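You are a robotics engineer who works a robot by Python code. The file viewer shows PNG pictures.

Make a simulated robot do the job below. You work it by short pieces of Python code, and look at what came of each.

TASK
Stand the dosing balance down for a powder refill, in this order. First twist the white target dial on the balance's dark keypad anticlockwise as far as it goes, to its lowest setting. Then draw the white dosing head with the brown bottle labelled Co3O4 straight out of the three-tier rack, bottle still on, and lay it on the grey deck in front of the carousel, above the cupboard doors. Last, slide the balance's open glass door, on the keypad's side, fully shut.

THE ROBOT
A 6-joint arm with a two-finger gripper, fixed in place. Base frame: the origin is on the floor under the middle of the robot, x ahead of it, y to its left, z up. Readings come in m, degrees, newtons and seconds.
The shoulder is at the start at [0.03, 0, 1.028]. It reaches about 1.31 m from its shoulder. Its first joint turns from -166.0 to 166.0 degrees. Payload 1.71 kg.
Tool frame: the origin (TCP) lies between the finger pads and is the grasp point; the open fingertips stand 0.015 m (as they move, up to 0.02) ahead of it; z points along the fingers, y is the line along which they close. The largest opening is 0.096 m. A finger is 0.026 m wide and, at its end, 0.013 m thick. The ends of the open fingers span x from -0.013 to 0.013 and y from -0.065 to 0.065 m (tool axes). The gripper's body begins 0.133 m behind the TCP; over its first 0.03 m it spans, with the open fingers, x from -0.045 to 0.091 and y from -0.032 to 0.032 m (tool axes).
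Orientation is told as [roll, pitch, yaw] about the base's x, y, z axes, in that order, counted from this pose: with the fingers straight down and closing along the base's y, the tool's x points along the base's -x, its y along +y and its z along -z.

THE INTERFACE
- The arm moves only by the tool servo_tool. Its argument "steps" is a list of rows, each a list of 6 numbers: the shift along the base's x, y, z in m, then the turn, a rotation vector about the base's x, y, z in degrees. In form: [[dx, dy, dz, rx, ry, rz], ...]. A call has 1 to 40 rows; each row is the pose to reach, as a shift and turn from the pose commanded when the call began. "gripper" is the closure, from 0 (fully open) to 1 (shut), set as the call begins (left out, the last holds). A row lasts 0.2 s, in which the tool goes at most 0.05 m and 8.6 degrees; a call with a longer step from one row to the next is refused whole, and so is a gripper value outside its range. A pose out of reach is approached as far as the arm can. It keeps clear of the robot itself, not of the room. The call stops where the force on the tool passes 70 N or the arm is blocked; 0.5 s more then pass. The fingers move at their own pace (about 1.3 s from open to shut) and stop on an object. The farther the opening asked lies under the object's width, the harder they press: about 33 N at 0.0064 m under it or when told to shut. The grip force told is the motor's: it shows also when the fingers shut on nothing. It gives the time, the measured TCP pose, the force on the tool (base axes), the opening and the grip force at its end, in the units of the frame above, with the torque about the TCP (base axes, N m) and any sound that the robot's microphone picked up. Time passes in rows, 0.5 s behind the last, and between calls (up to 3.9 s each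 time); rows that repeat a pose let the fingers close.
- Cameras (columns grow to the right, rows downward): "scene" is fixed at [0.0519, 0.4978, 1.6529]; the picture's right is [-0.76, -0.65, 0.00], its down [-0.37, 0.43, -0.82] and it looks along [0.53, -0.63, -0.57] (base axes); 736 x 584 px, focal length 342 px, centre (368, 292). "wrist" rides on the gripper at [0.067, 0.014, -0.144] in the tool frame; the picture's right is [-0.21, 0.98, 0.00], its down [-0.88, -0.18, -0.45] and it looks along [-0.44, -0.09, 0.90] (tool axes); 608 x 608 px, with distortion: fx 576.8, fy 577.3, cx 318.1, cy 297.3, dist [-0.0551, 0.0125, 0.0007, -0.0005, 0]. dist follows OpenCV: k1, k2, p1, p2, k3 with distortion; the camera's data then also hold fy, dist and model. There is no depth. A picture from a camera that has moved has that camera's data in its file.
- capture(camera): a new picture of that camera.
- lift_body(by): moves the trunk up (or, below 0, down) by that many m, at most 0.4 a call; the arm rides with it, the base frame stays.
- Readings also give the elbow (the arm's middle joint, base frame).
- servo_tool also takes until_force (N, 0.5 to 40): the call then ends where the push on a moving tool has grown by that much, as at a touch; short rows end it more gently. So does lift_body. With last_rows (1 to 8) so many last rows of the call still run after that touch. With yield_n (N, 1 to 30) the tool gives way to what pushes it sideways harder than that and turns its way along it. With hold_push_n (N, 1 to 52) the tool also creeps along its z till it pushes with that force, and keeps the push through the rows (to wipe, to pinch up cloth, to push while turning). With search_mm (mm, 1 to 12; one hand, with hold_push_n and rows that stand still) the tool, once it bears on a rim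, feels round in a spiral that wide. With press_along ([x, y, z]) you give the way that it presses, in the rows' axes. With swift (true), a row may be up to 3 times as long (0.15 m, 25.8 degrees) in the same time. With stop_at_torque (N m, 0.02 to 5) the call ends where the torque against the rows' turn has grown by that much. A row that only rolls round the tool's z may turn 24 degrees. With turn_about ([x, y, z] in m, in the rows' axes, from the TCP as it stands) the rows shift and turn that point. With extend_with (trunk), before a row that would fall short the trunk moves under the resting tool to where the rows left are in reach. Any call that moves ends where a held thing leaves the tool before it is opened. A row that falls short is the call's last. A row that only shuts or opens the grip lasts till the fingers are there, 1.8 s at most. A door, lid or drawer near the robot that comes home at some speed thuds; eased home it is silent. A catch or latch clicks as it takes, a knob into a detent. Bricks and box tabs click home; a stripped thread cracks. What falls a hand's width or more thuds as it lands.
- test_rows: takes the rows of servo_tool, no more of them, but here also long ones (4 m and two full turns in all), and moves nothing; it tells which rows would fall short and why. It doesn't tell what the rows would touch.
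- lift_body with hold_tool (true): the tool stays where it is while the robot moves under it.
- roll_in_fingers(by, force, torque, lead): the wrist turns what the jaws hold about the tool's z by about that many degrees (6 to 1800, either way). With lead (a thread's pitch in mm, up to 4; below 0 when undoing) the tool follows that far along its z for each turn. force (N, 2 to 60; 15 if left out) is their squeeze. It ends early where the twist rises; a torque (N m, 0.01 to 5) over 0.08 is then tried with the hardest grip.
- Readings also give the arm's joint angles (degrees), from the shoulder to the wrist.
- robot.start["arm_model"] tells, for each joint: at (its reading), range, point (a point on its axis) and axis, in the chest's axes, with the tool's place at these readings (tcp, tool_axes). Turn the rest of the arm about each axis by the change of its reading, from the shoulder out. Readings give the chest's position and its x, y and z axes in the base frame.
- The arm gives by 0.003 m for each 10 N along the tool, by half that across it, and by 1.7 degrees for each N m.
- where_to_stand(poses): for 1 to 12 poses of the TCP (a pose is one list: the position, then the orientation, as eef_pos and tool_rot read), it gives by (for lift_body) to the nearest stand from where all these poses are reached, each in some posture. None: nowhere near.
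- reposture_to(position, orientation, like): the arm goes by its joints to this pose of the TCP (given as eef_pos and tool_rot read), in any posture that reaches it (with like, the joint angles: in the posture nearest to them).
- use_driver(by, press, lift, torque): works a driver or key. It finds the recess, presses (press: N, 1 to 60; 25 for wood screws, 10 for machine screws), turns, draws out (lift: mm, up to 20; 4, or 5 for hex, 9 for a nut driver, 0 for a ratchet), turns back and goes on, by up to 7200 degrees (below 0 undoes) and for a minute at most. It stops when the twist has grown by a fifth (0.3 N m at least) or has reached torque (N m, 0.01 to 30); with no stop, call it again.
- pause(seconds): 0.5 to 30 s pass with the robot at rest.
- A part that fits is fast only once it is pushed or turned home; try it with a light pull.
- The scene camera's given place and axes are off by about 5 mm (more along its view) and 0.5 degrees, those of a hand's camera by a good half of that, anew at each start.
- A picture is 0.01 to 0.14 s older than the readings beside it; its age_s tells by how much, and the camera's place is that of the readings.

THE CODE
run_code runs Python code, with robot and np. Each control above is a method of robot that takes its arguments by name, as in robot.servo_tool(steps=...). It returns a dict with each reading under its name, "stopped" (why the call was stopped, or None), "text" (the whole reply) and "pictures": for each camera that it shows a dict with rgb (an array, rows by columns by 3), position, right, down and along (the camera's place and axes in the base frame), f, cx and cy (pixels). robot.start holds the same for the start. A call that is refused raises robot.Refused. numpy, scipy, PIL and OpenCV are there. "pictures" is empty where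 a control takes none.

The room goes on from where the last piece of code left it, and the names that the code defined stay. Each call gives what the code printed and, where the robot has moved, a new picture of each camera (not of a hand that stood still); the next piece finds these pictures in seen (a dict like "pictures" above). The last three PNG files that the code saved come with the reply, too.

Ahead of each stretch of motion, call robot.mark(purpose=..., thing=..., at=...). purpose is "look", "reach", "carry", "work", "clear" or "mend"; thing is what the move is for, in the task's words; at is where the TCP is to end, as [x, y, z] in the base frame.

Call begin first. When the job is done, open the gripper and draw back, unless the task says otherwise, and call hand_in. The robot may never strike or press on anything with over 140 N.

Request:
begin()

```text
The code runs in /workdir/runs/start0.
time_s: 0.0
eef_pos: [0.4209, -0.2211, 1.4633]
tool_rot: [-0.1, 0.1, -0.1]
contact_force: [-0.1, 0.5, -0.3]
ft_torque: [0.02, -0.02, -0.01]
opening: 0.0958
finger_force: 0.1
joint angles: [31.1, -10.0, 0.0, 63.9, 0.4, 89.3, -31.1]
elbow: [-0.0442, 0.044, 1.5196]
trunk travel left (down, up): [-0.195, 0.195]
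chest position: [0.0162, -0.0004, 1.0268]
chest axes: [[0.9999, 0.0, -0.0155], [0.0, 1.0, 0.0], [0.0155, 0.0, 0.9999]]
at 0 s; pictures: scene, wrist
```

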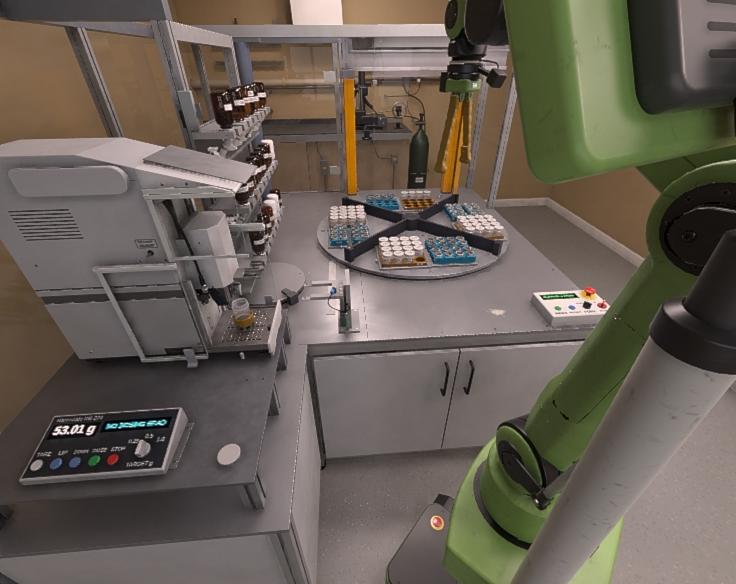

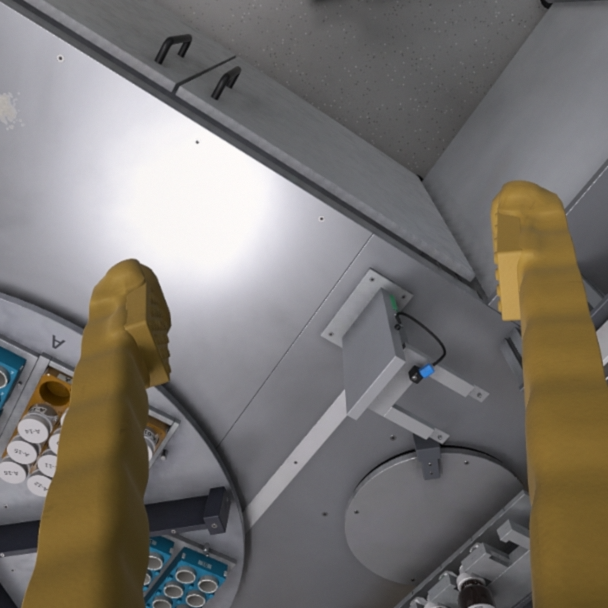

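```python
import numpy as np, cv2
from PIL import Image
s=robot.start
print(s.keys())
for k,v in s.items():
    if k not in('pictures',): print(k, v)
for c,p in s['pictures'].items():
    print(c,{k:v for k,v in p.items() if k!='rgb'})
def crop(p,box,sc,name):
    im=Image.fromarray(p['rgb'] if isinstance(p,dict) else p).crop(box)
    im=im.resize((int(im.width*sc),int(im.height*sc)),Image.BICUBIC); im.save(name)
S0=s['pictures']['scene']; W0=s['pictures']['wrist']
crop(S0,(0,380,260,520),5,'a.png')
crop(S0,(60,130,380,400),4,'b.png')
crop(S0,(170,60,330,290),5,'c.png')
```

```text
dict_keys(['stopped', 'text', 'time_s', 'eef_pos', 'tool_rot', 'contact_force', 'ft_torque', 'opening', 'finger_force', 'joint angles', 'elbow', 'trunk travel left (down, up)', 'chest position', 'chest axes', 'pictures', 'arm_model'])
stopped None
text time_s: 0.0
eef_pos: [0.4209, -0.2211, 1.4633]
tool_rot: [-0.1, 0.1, -0.1]
contact_force: [-0.1, 0.5, -0.3]
ft_torque: [0.02, -0.02, -0.01]
opening: 0.0958
finger_force: 0.1
joint angles: [31.1, -10.0, 0.0, 63.9, 0.4, 89.3, -31.1]
elbow: [-0.0442, 0.044, 1.5196]
trunk travel left (down, up): [-0.195, 0.195]
chest position: [0.0162, -0.0004, 1.0268]
chest axes: [[0.9999, 0.0, -0.0155], [0.0, 1.0, 0.0], [0.0155, 0.0, 0.9999]]
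time_s 0.0
eef_pos [0.4209, -0.2211, 1.4633]
tool_rot [-0.1, 0.1, -0.1]
contact_force [-0.1, 0.5, -0.3]
ft_torque [0.02, -0.02, -0.01]
opening 0.0958
finger_force 0.1
joint angles [31.1, -10.0, 0.0, 63.9, 0.4, 89.3, -31.1]
elbow [-0.0442, 0.044, 1.5196]
trunk travel left (down, up) [-0.195, 0.195]
chest position [0.0162, -0.0004, 1.0268]
chest axes [[0.9999, 0.0, -0.0155], [0.0, 1.0, 0.0], [0.0155, 0.0, 0.9999]]
arm_model {'at': [31.1, -10.02, 0.0, 63.88, 0.37, 89.25, -31.09], 'range': [[-164.0, 164.0], [-52.0, 84.0], [0.0, 0.0], [28.0, 167.0], [-164.0, 164.0], [-115.0, 115.0], [-172.0, 172.0]], 'point': [[0.0168, 0.0, -0.1773], [0.014, 0.0, 0.0006], [-0.0106, 0.0135, 0.1477], [-0.068, 0.0449, 0.491], [0.2831, -0.1688, 0.6994], [0.3687, -0.2205, 0.7007], [0.3706, -0.2206, 0.6357]], 'axis': [[0.0155, 0.0, -0.9999], [0.0, 0.0, 0.0], [0.0, 0.0, 0.0], [0.0, 0.0, 0.0], [0.8562, -0.5165, 0.0133], [0.5163, 0.8563, 0.0144], [0.03, -0.0012, -0.9996]], 'slides': [False, False, False, False, False, False, False], 'tcp': [0.3762, -0.2208, 0.4488], 'tool_axes': [[-0.9996, 0.0001, -0.03], [0.0002, 1.0, -0.0012], [0.03, -0.0012, -0.9996]]}
scene {'position': array([0.0519, 0.4978, 1.6529]), 'right': array([-0.762 , -0.6476,  0.    ]), 'down': array([-0.3666,  0.4314, -0.8243]), 'along': array([ 0.5338, -0.6281, -0.5662]), 'f': 342.3, 'cx': 368.0, 'cy': 292.0, 'age_s': 0.064}
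wrist {'position': array([ 0.3559, -0.2072,  1.6076]), 'right': array([ 0.2075,  0.9782, -0.0012]), 'down': array([ 0.8767, -0.1854,  0.4438]), 'along': array([ 0.4339, -0.0931, -0.8961]), 'f': 576.8, 'cx': 318.1, 'cy': 297.3, 'fy': 577.3, 'dist': array([-0.0551,  0.0125,  0.0007, -0.0005,  0.    ]), 'model': 'radial', 'age_s': 0.028}
at 0 s; pictures: a.png, b.png, c.png
```

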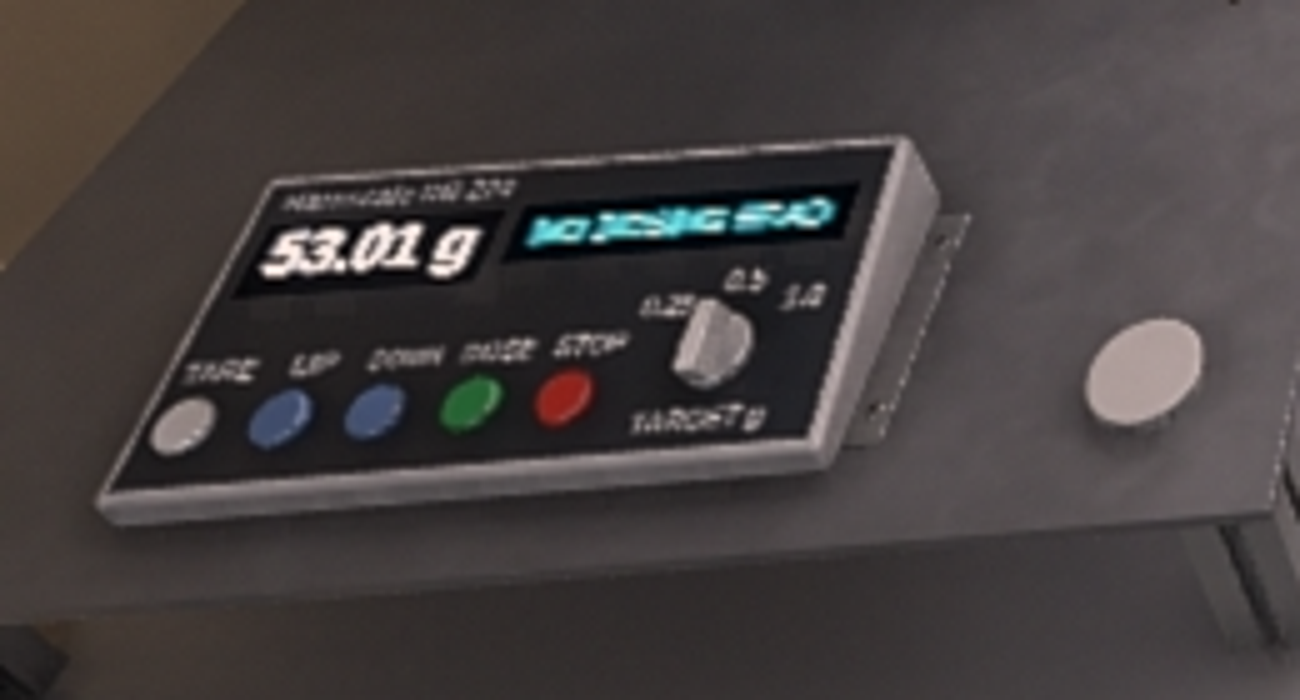

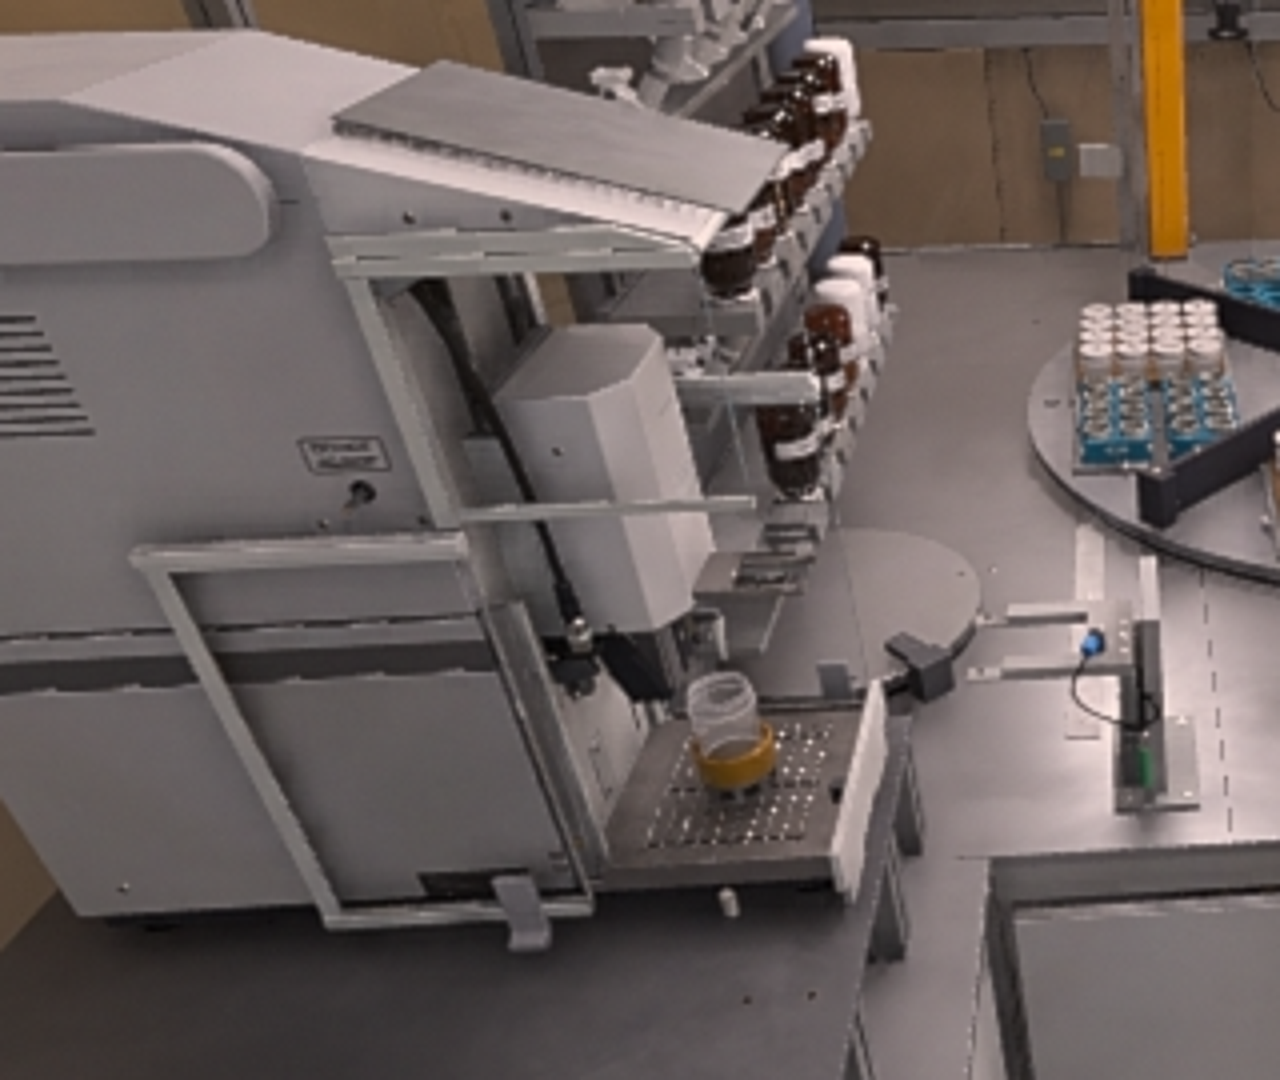

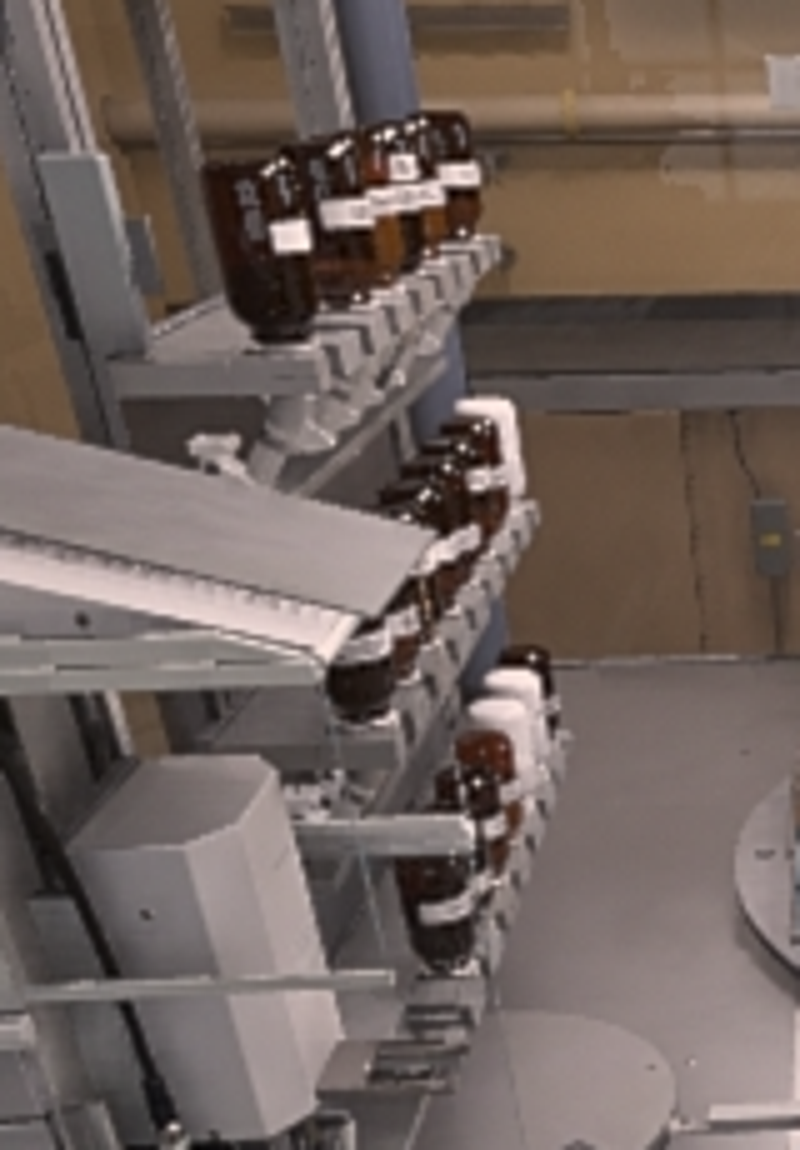

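```python
from scipy.spatial.transform import Rotation as Rot
def ray(p,u,v):
    if 'dist' in p:
        K=np.array([[p['f'],0,p['cx']],[0,p['fy'],p['cy']],[0,0,1.]])
        x,y=cv2.undistortPoints(np.array([[[u,v]]],float),K,np.array(p['dist'],float))[0,0]
    else:
        x,y=(u-p['cx'])/p['f'],(v-p['cy'])/p['f']
    d=np.array(p['right'])*x+np.array(p['down'])*y+np.array(p['along'])
    return np.array(p['position'],float),d/np.linalg.norm(d)
def proj(p,P):
    q=np.array(P,float)-p['position']; z=q@p['along']; x=q@p['right']/z; y=q@p['down']/z
    if 'dist' in p:
        k1,k2,p1,p2,k3=p['dist']; r2=x*x+y*y; f=1+k1*r2+k2*r2*r2+k3*r2**3
        x,y=x*f+2*p1*x*y+p2*(r2+2*x*x), y*f+p1*(r2+2*y*y)+2*p2*x*y
        return np.array([p['f']*x+p['cx'],p['fy']*y+p['cy']]).T
    return np.array([p['f']*x+p['cx'],p['f']*y+p['cy']]).T
def tri(*obs):
    A=np.zeros((3,3));b=np.zeros(3)
    for p,u,v in obs:
        o,d=ray(p,u,v); M=np.eye(3)-np.outer(d,d); A+=M; b+=M@o
    P=np.linalg.solve(A,b)
    return P.round(4),[np.round(proj(p,P)-[u,v],1).tolist() for p,u,v in obs]
def onz(p,u,v,z):
    o,d=ray(p,u,v); return (o+d*(z-o[2])/d[2]).round(4)
def onplane(p,u,v,P0,n):
    o,d=ray(p,u,v); return (o+d*((np.array(P0)-o)@n)/(d@n)).round(4)
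print('blue',tri((S0,333,290.5),(W0,427,371)))
print('splash',tri((S0,497,312),(W0,6,108)))
print('fork1',tri((S0,304,298.5),(W0,481,395)))
print('fork2',tri((S0,306,285.5),(W0,440,437)))
print('door gap top',tri((S0,460,349),(W0,176,88)))
print('plate corner',tri((S0,359.5,331.5),(W0,371,269)))
print('plate corner',tri((S0,339,332),(W0,412,296)))
print('plate corner',tri((S0,357.5,309),(W0,321,335)))
crop(S0,(260,240,420,380),7,'a.png')
crop(W0,(300,230,608,608),3,'b.png')
crop(S0,(0,0,736,584),2,'c.png')
```

```text
blue (array([ 0.7735, -0.1595,  0.9986]), [[-1.4, -1.1], [-2.2, -4.3]])
splash (array([ 0.3656, -0.6425,  0.821 ]), [[-2.8, -0.1], [-6.3, -6.3]])
fork1 (array([ 0.8477, -0.0903,  0.969 ]), [[-1.4, -1.2], [-2.2, -4.2]])
fork2 (array([ 0.9097, -0.1526,  0.9657]), [[-1.4, -1.3], [-2.2, -4.6]])
door gap top (array([ 0.398 , -0.4248,  0.7613]), [[-2.0, -0.3], [-3.3, -4.4]])
plate corner (array([ 0.6975, -0.2045,  0.8268]), [[-1.6, -0.9], [-2.3, -4.1]])
plate corner (array([ 0.7512, -0.1519,  0.8301]), [[-1.8, -1.1], [-2.5, -4.5]])
plate corner (array([ 0.7908, -0.2989,  0.8293]), [[-1.3, -0.8], [-1.9, -3.6]])
at 0 s; pictures: a.png, b.png, c.png
```

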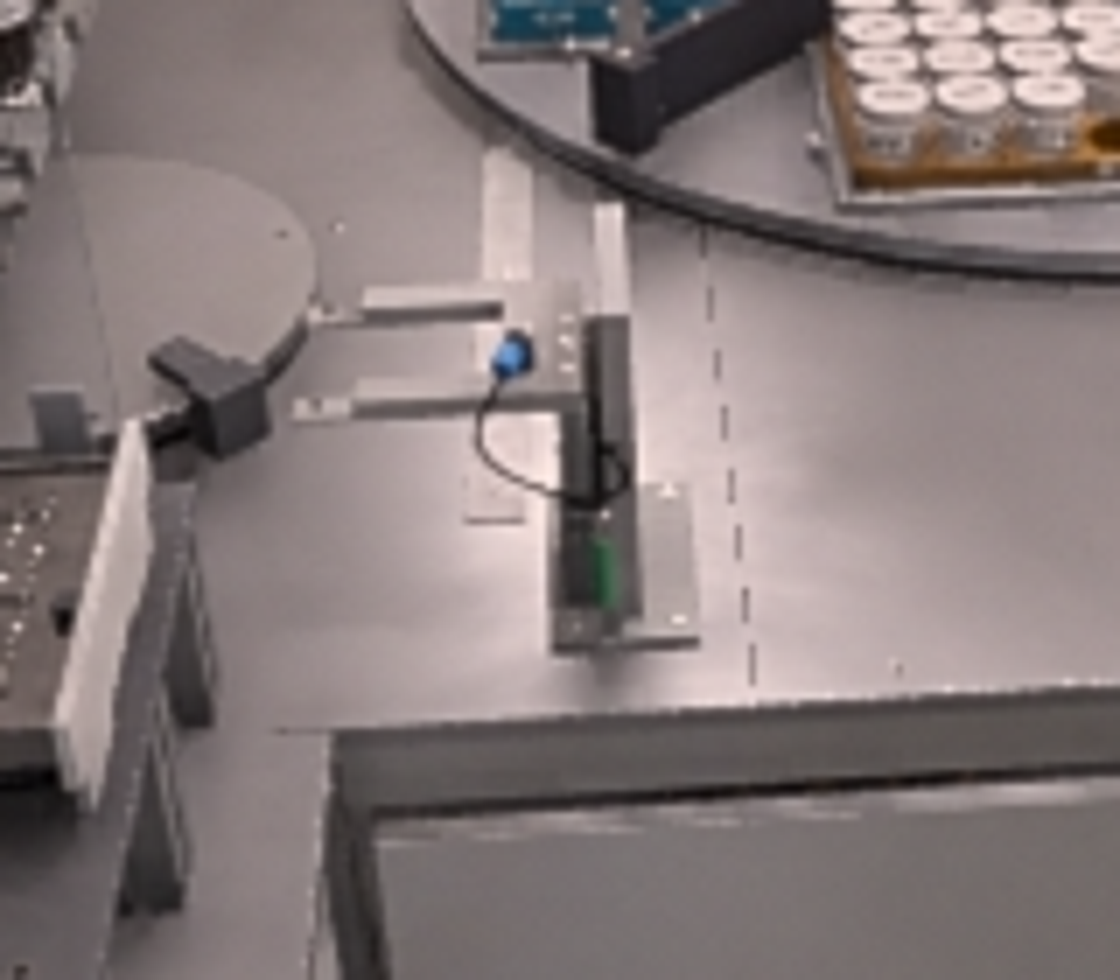

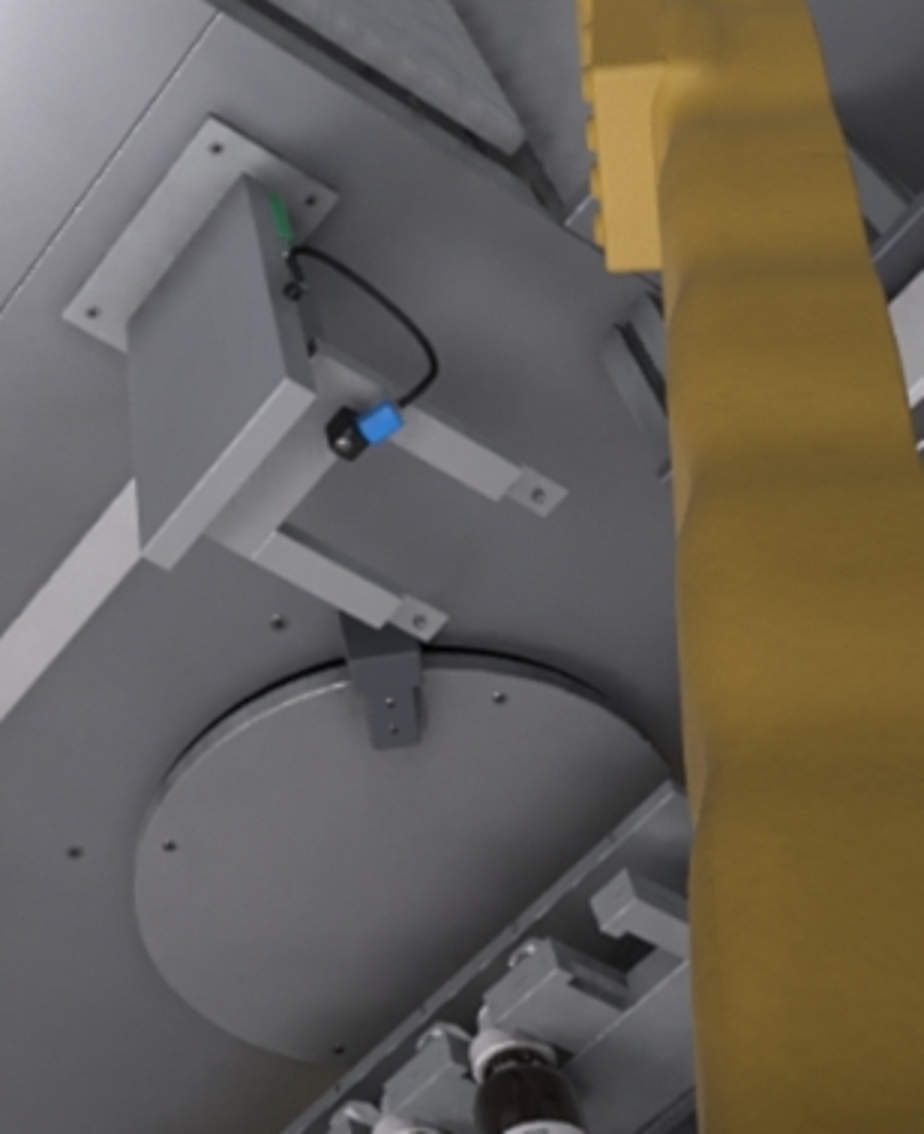

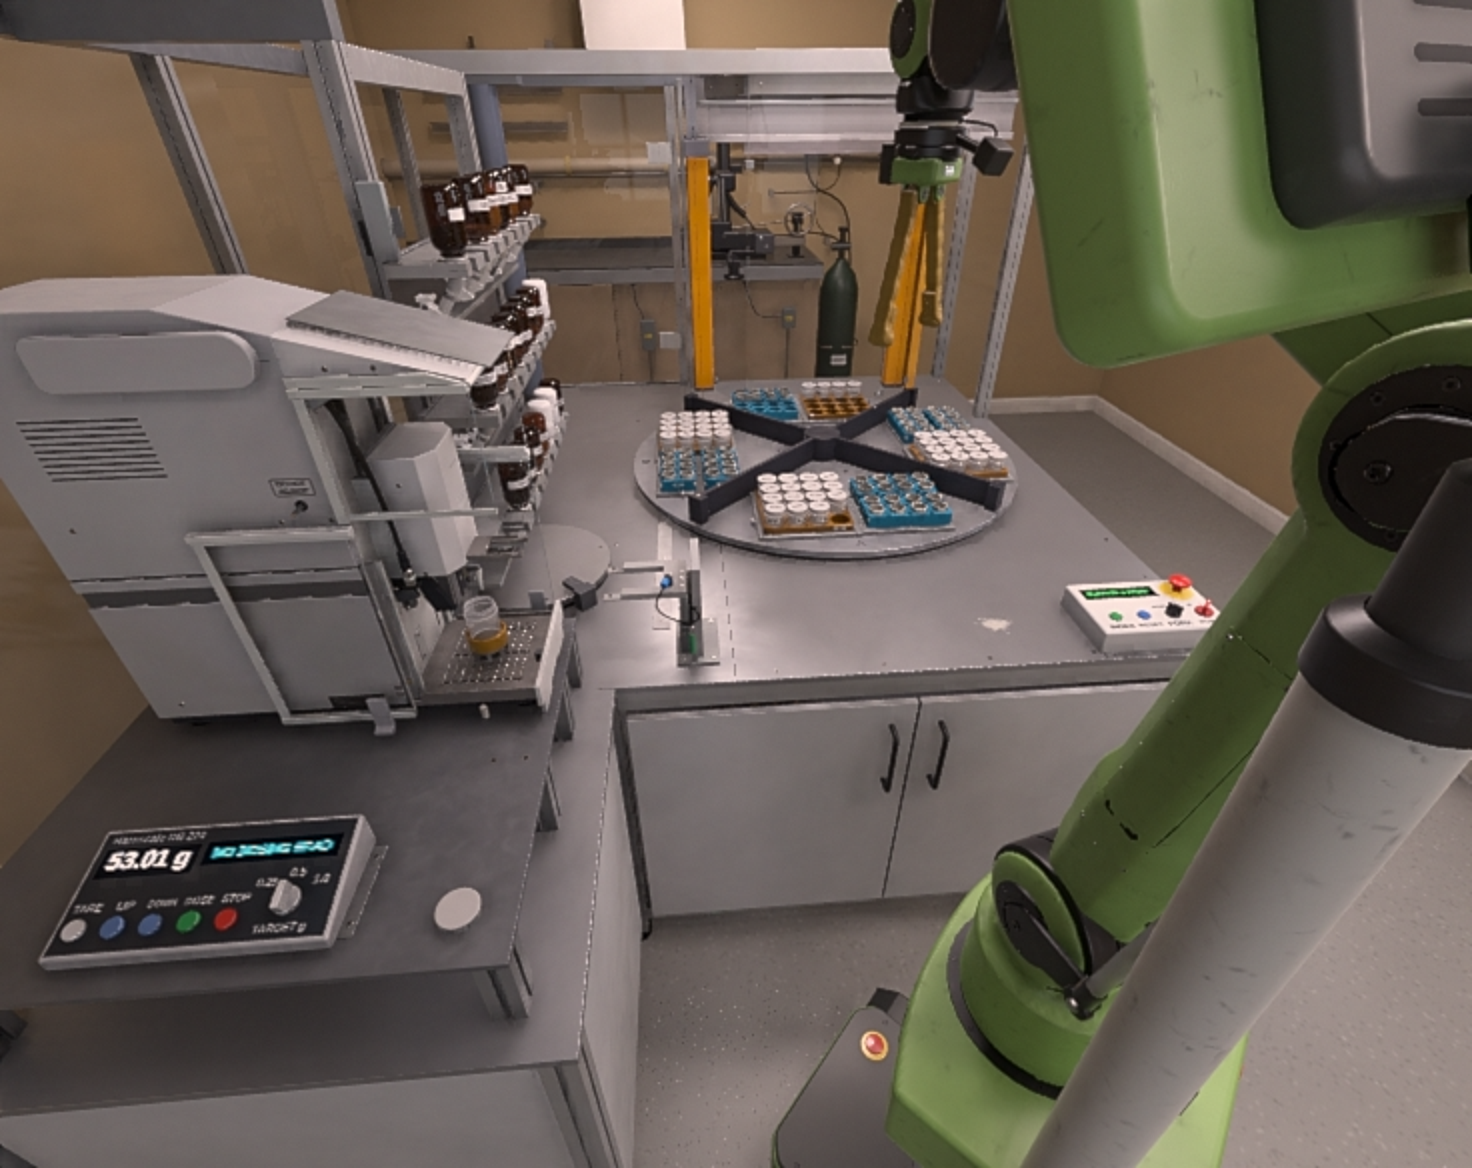

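```python
a=onz(S0,307.5,344.5,0.82); b=onz(S0,585,329,0.82); c=onz(S0,289.5,529,0.82)
print(a,b,c, np.degrees(np.arctan2(*(a-b)[[1,0]])), np.degrees(np.arctan2(*(a-c)[[1,0]])))
for z in (0.9,0.93,0.96):
  print(z)
  for n,(u,v) in dict(platcorner=(254.5,482),platfar=(288,308),dial=(142,448),kp_fr=(165,473),kp_fl=(22,485),kp_br=(187,420),disc=(229,454),handle=(192,365),balfrontcorner=(271,356),balrear=(80,359)).items():
    print(' ',n,onz(S0,u,v,z))
print('legfoot',onz(S0,262,508,0.82),onz(S0,277,415,0.82),onz(S0,286,370,0.82))
```

```text
[ 0.7881 -0.0403  0.82  ] [ 0.066  -0.7631  0.82  ] [0.385  0.3653 0.82  ] 45.027757659714446 -45.17712253306476
0.9
  platcorner [0.4806 0.3699 0.9   ]
  platfar [ 0.9169 -0.0707  0.9   ]
  dial [0.7472 0.4947 0.9   ]
  kp_fr [0.6469 0.4858 0.9   ]
  kp_fl [0.8533 0.6948 0.9   ]
  kp_br [0.7404 0.3907 0.9   ]
  disc [0.5792 0.3711 0.9   ]
  handle [0.9118 0.2917 0.9   ]
  balfrontcorner [0.7639 0.1174 0.9   ]
  balrear [1.1935 0.4991 0.9   ]
0.93
  platcorner [0.4636 0.375  0.93  ]
  platfar [ 0.8824 -0.048   0.93  ]
  dial [0.7195 0.4948 0.93  ]
  kp_fr [0.6231 0.4863 0.93  ]
  kp_fl [0.8213 0.6869 0.93  ]
  kp_br [0.713 0.395 0.93 ]
  disc [0.5582 0.3761 0.93  ]
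  handle [0.8775 0.2999 0.93  ]
  balfrontcorner [0.7355 0.1326 0.93  ]
  balrear [1.148 0.499 0.93 ]
0.96
  platcorner [0.4465 0.3801 0.96  ]
  platfar [ 0.8479 -0.0254  0.96  ]
  dial [0.6918 0.4949 0.96  ]
  kp_fr [0.5994 0.4868 0.96  ]
  kp_fl [0.7894 0.6791 0.96  ]
  kp_br [0.6855 0.3993 0.96  ]
  disc [0.5372 0.3812 0.96  ]
  handle [0.8432 0.3081 0.96  ]
  balfrontcorner [0.7072 0.1477 0.96  ]
  balrear [1.1025 0.499  0.96  ]
legfoot [0.4647 0.3787 0.82  ] [0.6359 0.2072 0.82  ] [0.7509 0.084  0.82  ]
at 0 s; pictures: none, as the robot has not moved
```

```python
R0=np.diag([-1.,1,-1]); s2=np.sqrt(.5)
eA=np.array([s2,s2,0]); eB=np.array([s2,-s2,0]); eZ=np.array([0,0,1.])
def AB(P): P=np.array(P,float); return np.array([P@eA,P@eB,P[2]]).round(4)
def XY(a,b,z): return a*eA+b*eB+z*eZ
def Rof(rpy): return Rot.from_euler('xyz',rpy,degrees=True).as_matrix()@R0
def rpyof(R): return Rot.from_matrix(R@R0.T).as_euler('xyz',degrees=True)
def Raxes(z,y):
    z=np.array(z,float); z/=np.linalg.norm(z); y=np.array(y,float); y-=z*(y@z); y/=np.linalg.norm(y)
    return np.column_stack([np.cross(y,z),y,z])
st={'p':np.array(s['eef_pos']),'R':Rof(s['tool_rot'])}
def show(r):
    print({k:r.get(k) for k in('stopped','time_s','eef_pos','tool_rot','contact_force','ft_torque','opening','finger_force','joint angles','elbow')}, 'AB',AB(r['eef_pos']))
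    for l in r['text'].split('\n'):
        if not any(l.startswith(k) for k in('time_s','eef_pos','tool_rot','contact_force','ft_torque','opening','finger_force','joint angles','elbow','chest')): print('  >',l)
def plan(wps,v=0.04,w=7.0,ease=True):
    # wps: list of (p,R); smooth spline through them from the commanded pose
    from scipy.interpolate import CubicSpline
    from scipy.spatial.transform import Slerp
    P=np.array([st['p']]+[np.array(x[0],float) for x in wps]); Rs=Rot.from_matrix([st['R']]+[x[1] for x in wps])
    d=[max(np.linalg.norm(P[i+1]-P[i])/v,np.degrees((Rs[i+1]*Rs[i].inv()).magnitude())/w,1e-3) for i in range(len(P)-1)]
    T=np.r_[0,np.cumsum(d)]; cs=CubicSpline(T,P,bc_type='natural'); sl=Slerp(T,Rs)
    n=max(1,int(np.ceil(T[-1])))
    if ease and n>=2:
        wts=np.r_[0.35,0.7,np.ones(max(n-2,0)),0.7,0.35]
    else: wts=np.ones(n)
    ts=np.minimum(np.cumsum(wts)/wts.sum()*T[-1],T[-1])
    poses=[(cs(t),sl(t).as_matrix()) for t in ts]
    return poses
def torows(poses):
    return [list(map(float,np.r_[p-st['p'],Rot.from_matrix(R@st['R'].T).as_rotvec(degrees=True)])) for p,R in poses]
def run(poses,**kw):
    r=robot.servo_tool(steps=torows(poses),**kw)
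    if r['stopped'] or any(k in kw for k in('yield_n','hold_push_n')):
        st['p']=np.array(r['eef_pos']); st['R']=Rof(r['tool_rot'])
    else:
        st['p']=np.array(poses[-1][0]); st['R']=poses[-1][1]
    show(r); return r
R1=Rof([0,0,-45])
poses=plan([(XY(0.38,0.28,1.40),Rof([0,0,-22])),(XY(0.68,0.17,1.27),R1)])
print(len(poses)); print(robot.test_rows(steps=torows(poses))['text'])
robot.mark(purpose='reach',thing='white target dial',at=[0.69,0.495,0.97])
r=run(poses,gripper=0.45)
W1=r['pictures'].get('wrist'); S1=r['pictures'].get('scene'); print(r['pictures'].keys())
```

```text
19
every row is in reach
{'stopped': None, 'time_s': 4.8, 'eef_pos': [0.5996, 0.3612, 1.2717], 'tool_rot': [0.0, 0.1, -44.8], 'contact_force': [-0.1, -1.1, 0.4], 'ft_torque': [-0.01, -0.04, -0.03], 'opening': 0.0526, 'finger_force': 0.0, 'joint angles': [-33.4, 11.0, 0.0, 88.1, -0.4, 89.4, 78.2], 'elbow': [0.1126, 0.0534, 1.518]} AB [0.6794 0.1686 1.2717]
  > joints allow a turn about the tool's z of: [90.0, -250.0]
  > trunk travel left (down, up): [-0.195, 0.195]
dict_keys([])
at 5 s; pictures: scene, wrist
```

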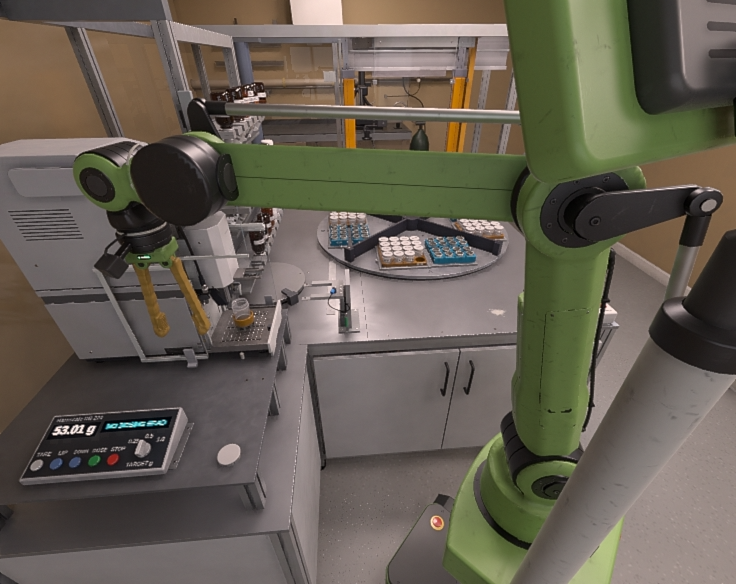

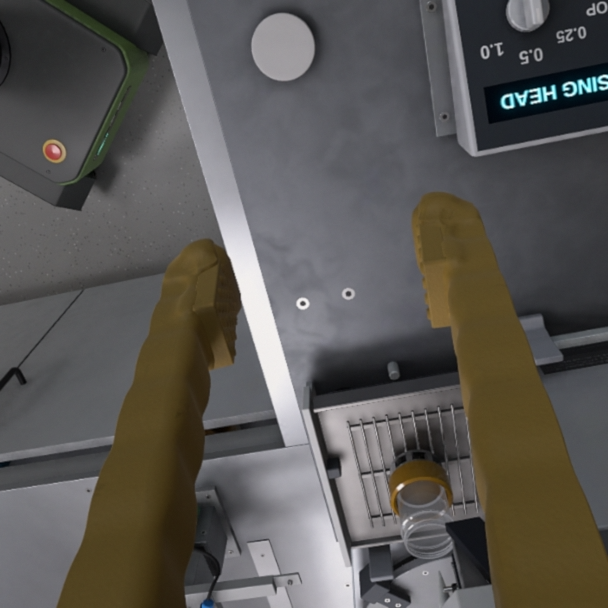

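```python
W1=seen['wrist']; S1=seen['scene']
from PIL import ImageDraw
def gcrop(p,box,sc,name,step=10,pts=None):
    im=Image.fromarray(p['rgb']).crop(box)
    im=im.resize((int(im.width*sc),int(im.height*sc)),Image.BICUBIC); d=ImageDraw.Draw(im)
    for u in range((box[0]//step+1)*step,box[2],step):
        x=(u-box[0]+.5)*sc; d.line([(x,0),(x,8)],fill=(255,255,0)); d.text((x-8,10),str(u),fill=(255,255,0))
        for v in range((box[1]//step+1)*step,box[3],step):
            y=(v-box[1]+.5)*sc; d.ellipse([x-1,y-1,x+1,y+1],fill=(255,0,255))
    for v in range((box[1]//step+1)*step,box[3],step):
        y=(v-box[1]+.5)*sc; d.line([(0,y),(8,y)],fill=(255,255,0)); d.text((10,y-5),str(v),fill=(255,255,0))
    if pts is not None:
        for P in pts:
            u,v=proj(p,P); x=(u-box[0]+.5)*sc; y=(v-box[1]+.5)*sc
            d.line([(x-5,y),(x+5,y)],fill=(0,255,0)); d.line([(x,y-5),(x,y+5)],fill=(0,255,0))
    im.save(name)
gcrop(W1,(400,0,608,180),6,'a.png')
gcrop(S1,(100,395,260,490),8,'b.png')
gcrop(W1,(280,270,608,608),4,'c.png',20)
```

```text
at 5 s; pictures: a.png, b.png, c.png
```

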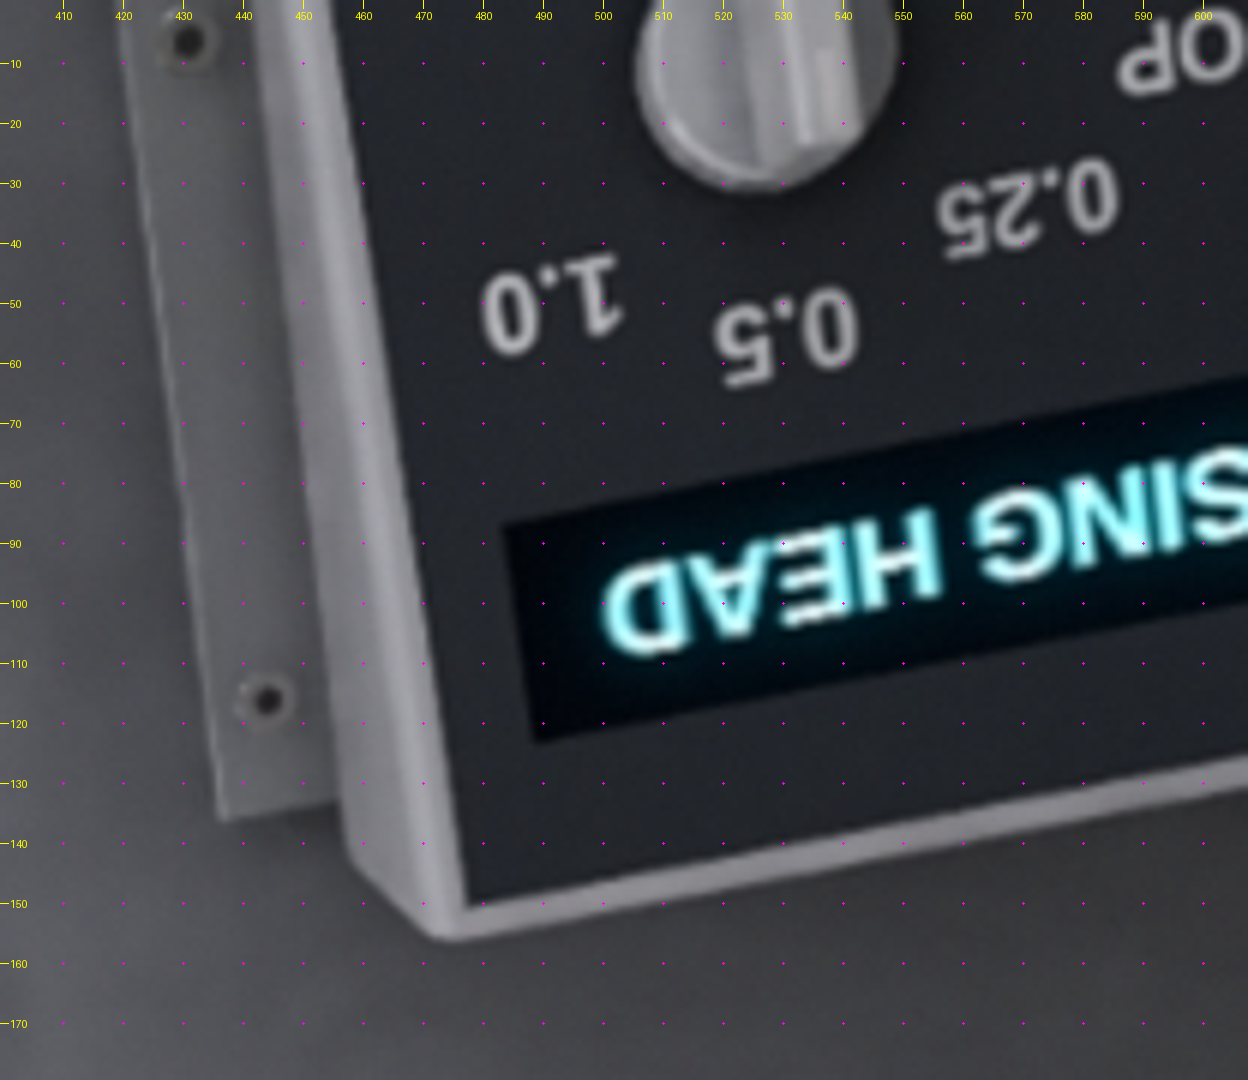

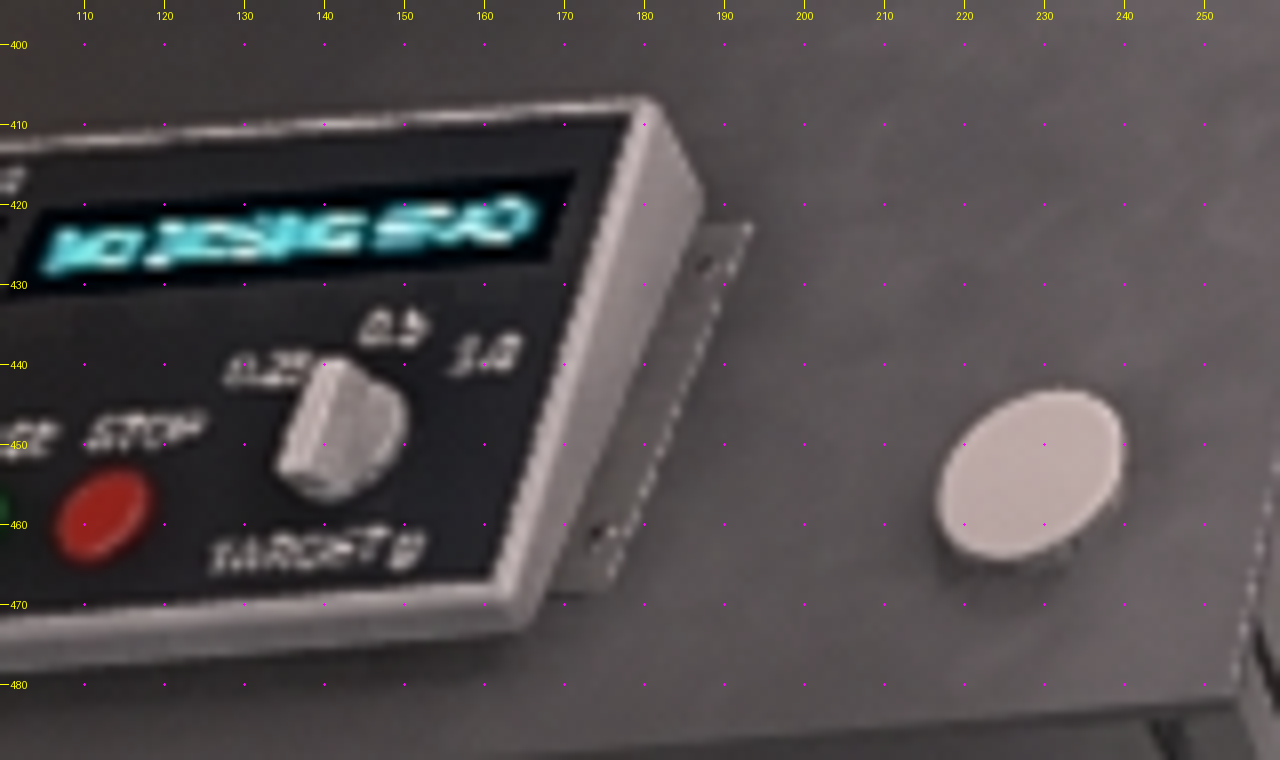

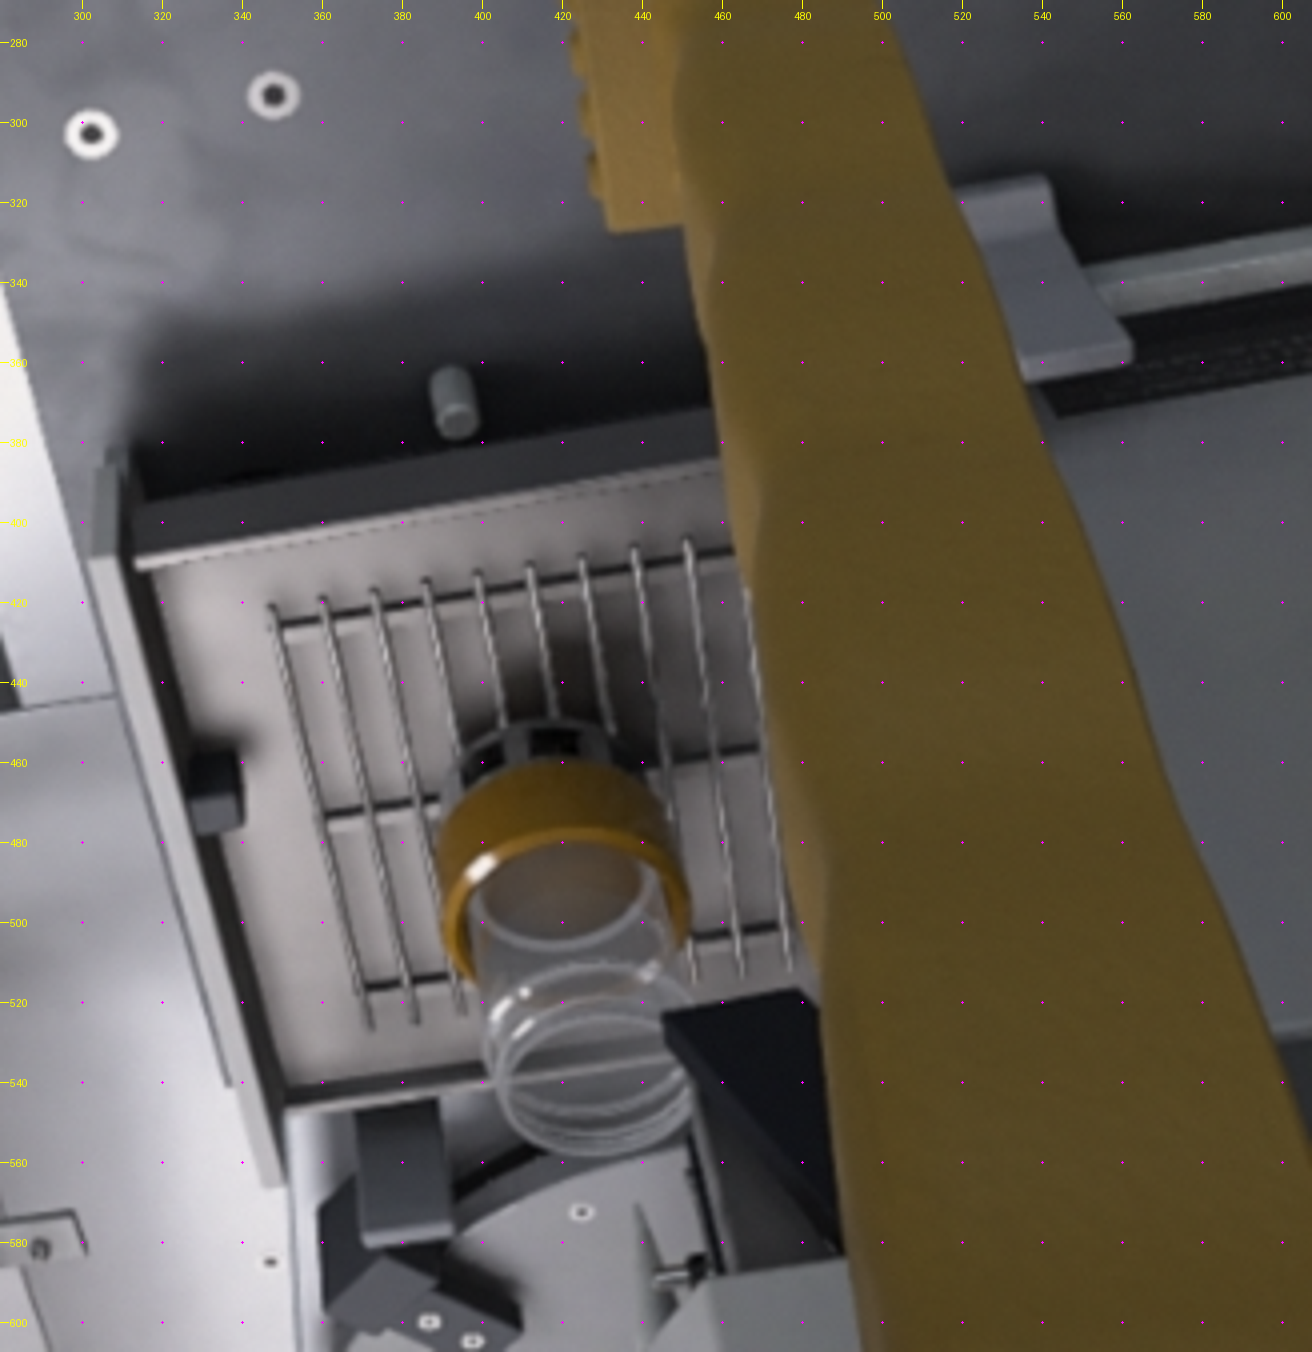

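```python
def T(n,*obs):
    P,e=tri(*obs); print(n,P,'AB',AB(P),e); return P
T('disc',(S1,228.3,453.8),(W1,283,46))
T('screw1',(S1,187.5,427.5),(W1,444,116))
T('screw2',(S1,174,461),(W1,431,6.5))
T('panel corner',(S1,178.5,408.7),(W1,477,151))
T('disp c1',(S1,171.5,416),(W1,488.5,123.5))
T('disp c2',(S1,168,427),(W1,483,87))
T('0.5',(S1,148.7,435.5),(W1,530.5,55.5))
T('1.0',(S1,160.3,438.8),(W1,491.5,50))
T('fin tip top',(S1,141,439.5),(W1,538,23))
T('pin top',(S1,241.5,353),(W1,394,374))
T('s',(S1,246.5,379.5),(W1,348,293))
T('s',(S1,262.5,378.5),(W1,302,303))
T('handle top',(S1,183,349.5),(W1,562,357))
T('fork hole',(W0,440,437),(W1,289.5,582))
T('fork hole',(W0,439.5,437),(W1,289.5,582),(S0,305.5,284))
T('screw disc',(W0,466,462),(W1,425,572.5))
T('screw deck',(W0,392.5,437),(W1,347,585))
T('screw br',(W0,429.7,464),(W1,387,600))
```

```text
disc [0.5518 0.382  0.9417] AB [0.6603 0.1201 0.9417] [[-1.4, 1.0], [-2.6, 3.3]]
screw1 [0.6883 0.4082 0.9353] AB [0.7753 0.1981 0.9353] [[-1.6, 0.9], [-3.3, 3.2]]
screw2 [0.6292 0.466  0.9385] AB [0.7744 0.1154 0.9385] [[-1.9, 0.9], [-3.8, 3.6]]
panel corner [0.7144 0.4031 0.9778] AB [0.7902 0.2201 0.9778] [[-1.4, 0.7], [-3.0, 2.8]]
disp c1 [0.7085 0.4231 0.9767] AB [0.8002 0.2018 0.9767] [[-1.8, 0.8], [-3.9, 3.4]]
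disp c2 [0.6889 0.4408 0.9738] AB [0.7988 0.1754 0.9738] [[-1.9, 0.8], [-4.3, 3.6]]
0.5 [0.7045 0.4773 0.9696] AB [0.8357 0.1607 0.9696] [[-2.2, 0.7], [-4.9, 3.6]]
1.0 [0.6792 0.4643 0.967 ] AB [0.8086 0.152  0.967 ] [[-2.2, 0.8], [-4.8, 3.9]]
fin tip top [0.6881 0.4927 0.99  ] AB [0.835  0.1382 0.99  ] [[-2.5, 0.7], [-5.8, 4.2]]
pin top [0.8035 0.1871 0.9373] AB [0.7005 0.4359 0.9373] [[-0.5, 0.6], [-0.9, 1.9]]
s [0.7184 0.23   0.9232] AB [0.6706 0.3454 0.9232] [[-0.7, 0.7], [-1.3, 2.3]]
s [0.6872 0.1987 0.9245] AB [0.6264 0.3454 0.9245] [[-0.3, 0.4], [-0.6, 1.2]]
handle top [0.9016 0.3032 0.9752] AB [0.8519 0.4231 0.9752] [[-1.0, 0.7], [-2.2, 2.5]]
fork hole [ 0.9058 -0.1466  0.9434] AB [0.5368 0.7442 0.9434] [[-1.2, -17.5], [10.5, 17.8]]
fork hole [ 0.9026 -0.1479  0.9556] AB [0.5337 0.7428 0.9556] [[-0.3, -13.7], [7.5, 26.2], [-0.3, 3.7]]
screw disc [ 1.0869 -0.1023  0.8521] AB [0.6962 0.8409 0.8521] [[0.4, 1.8], [-1.4, -1.8]]
screw deck [ 1.0312 -0.2188  0.8222] AB [0.5745 0.8839 0.8222] [[0.3, 1.9], [-1.3, -1.8]]
screw br [ 1.0629 -0.1651  0.8679] AB [0.6348 0.8683 0.8679] [[0.4, 1.9], [-1.4, -1.9]]
at 5 s; pictures: none, as the robot has not moved
```

```python
t=np.radians(10); nK=-np.sin(t)*eB+np.cos(t)*eZ
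Rd=Raxes(-nK,eA); D=XY(0.834,0.128,0.98)
poses=plan([(D+0.09*nK,Rd)])
print(len(poses)); print(robot.test_rows(steps=torows(poses))['text'])
robot.mark(purpose='reach',thing='white target dial',at=D.round(3).tolist())
r=run(poses,gripper=0.62)
```

```text
9
every row is in reach
{'stopped': None, 'time_s': 7.2, 'eef_pos': [0.6664, 0.5103, 1.0674], 'tool_rot': [0.1, -10.1, -45.0], 'contact_force': [-1.2, -1.0, -0.3], 'ft_torque': [0.03, 0.01, -0.02], 'opening': 0.036, 'finger_force': 0.0, 'joint angles': [-42.7, 30.8, 0.0, 106.4, -10.6, 88.9, 87.8], 'elbow': [0.217, 0.1742, 1.4563]} AB [0.8321 0.1104 1.0674]
  > joints allow a turn about the tool's z of: [80.0, -260.0]
  > trunk travel left (down, up): [-0.195, 0.195]
at 7 s; pictures: scene, wrist
```

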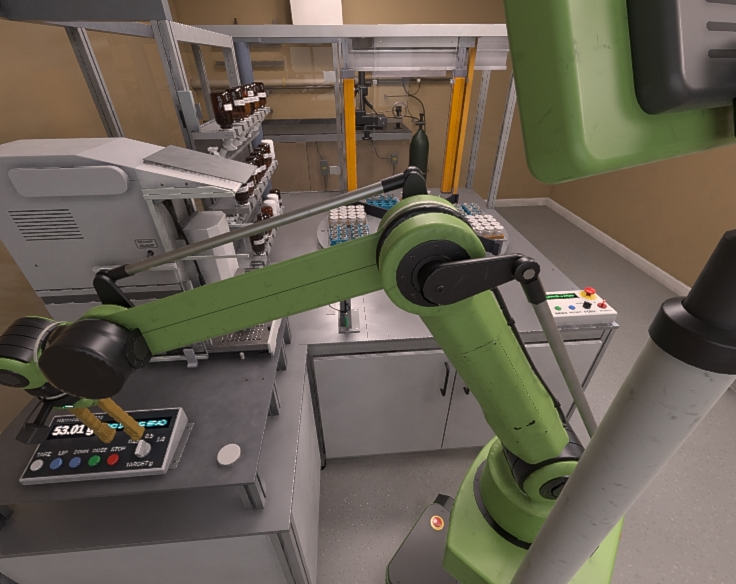

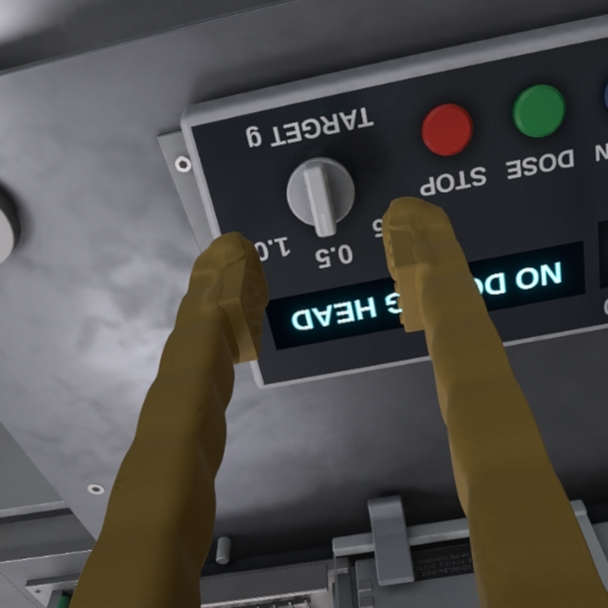

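```python
W2=seen['wrist']; S2=seen['scene']
gcrop(W2,(260,140,400,280),8,'a.png')
gcrop(W2,(150,80,450,400),4,'b.png',20)
gcrop(W2,(190,470,608,608),3.5,'c.png',20)
```

```text
at 7 s; pictures: a.png, b.png, c.png
```

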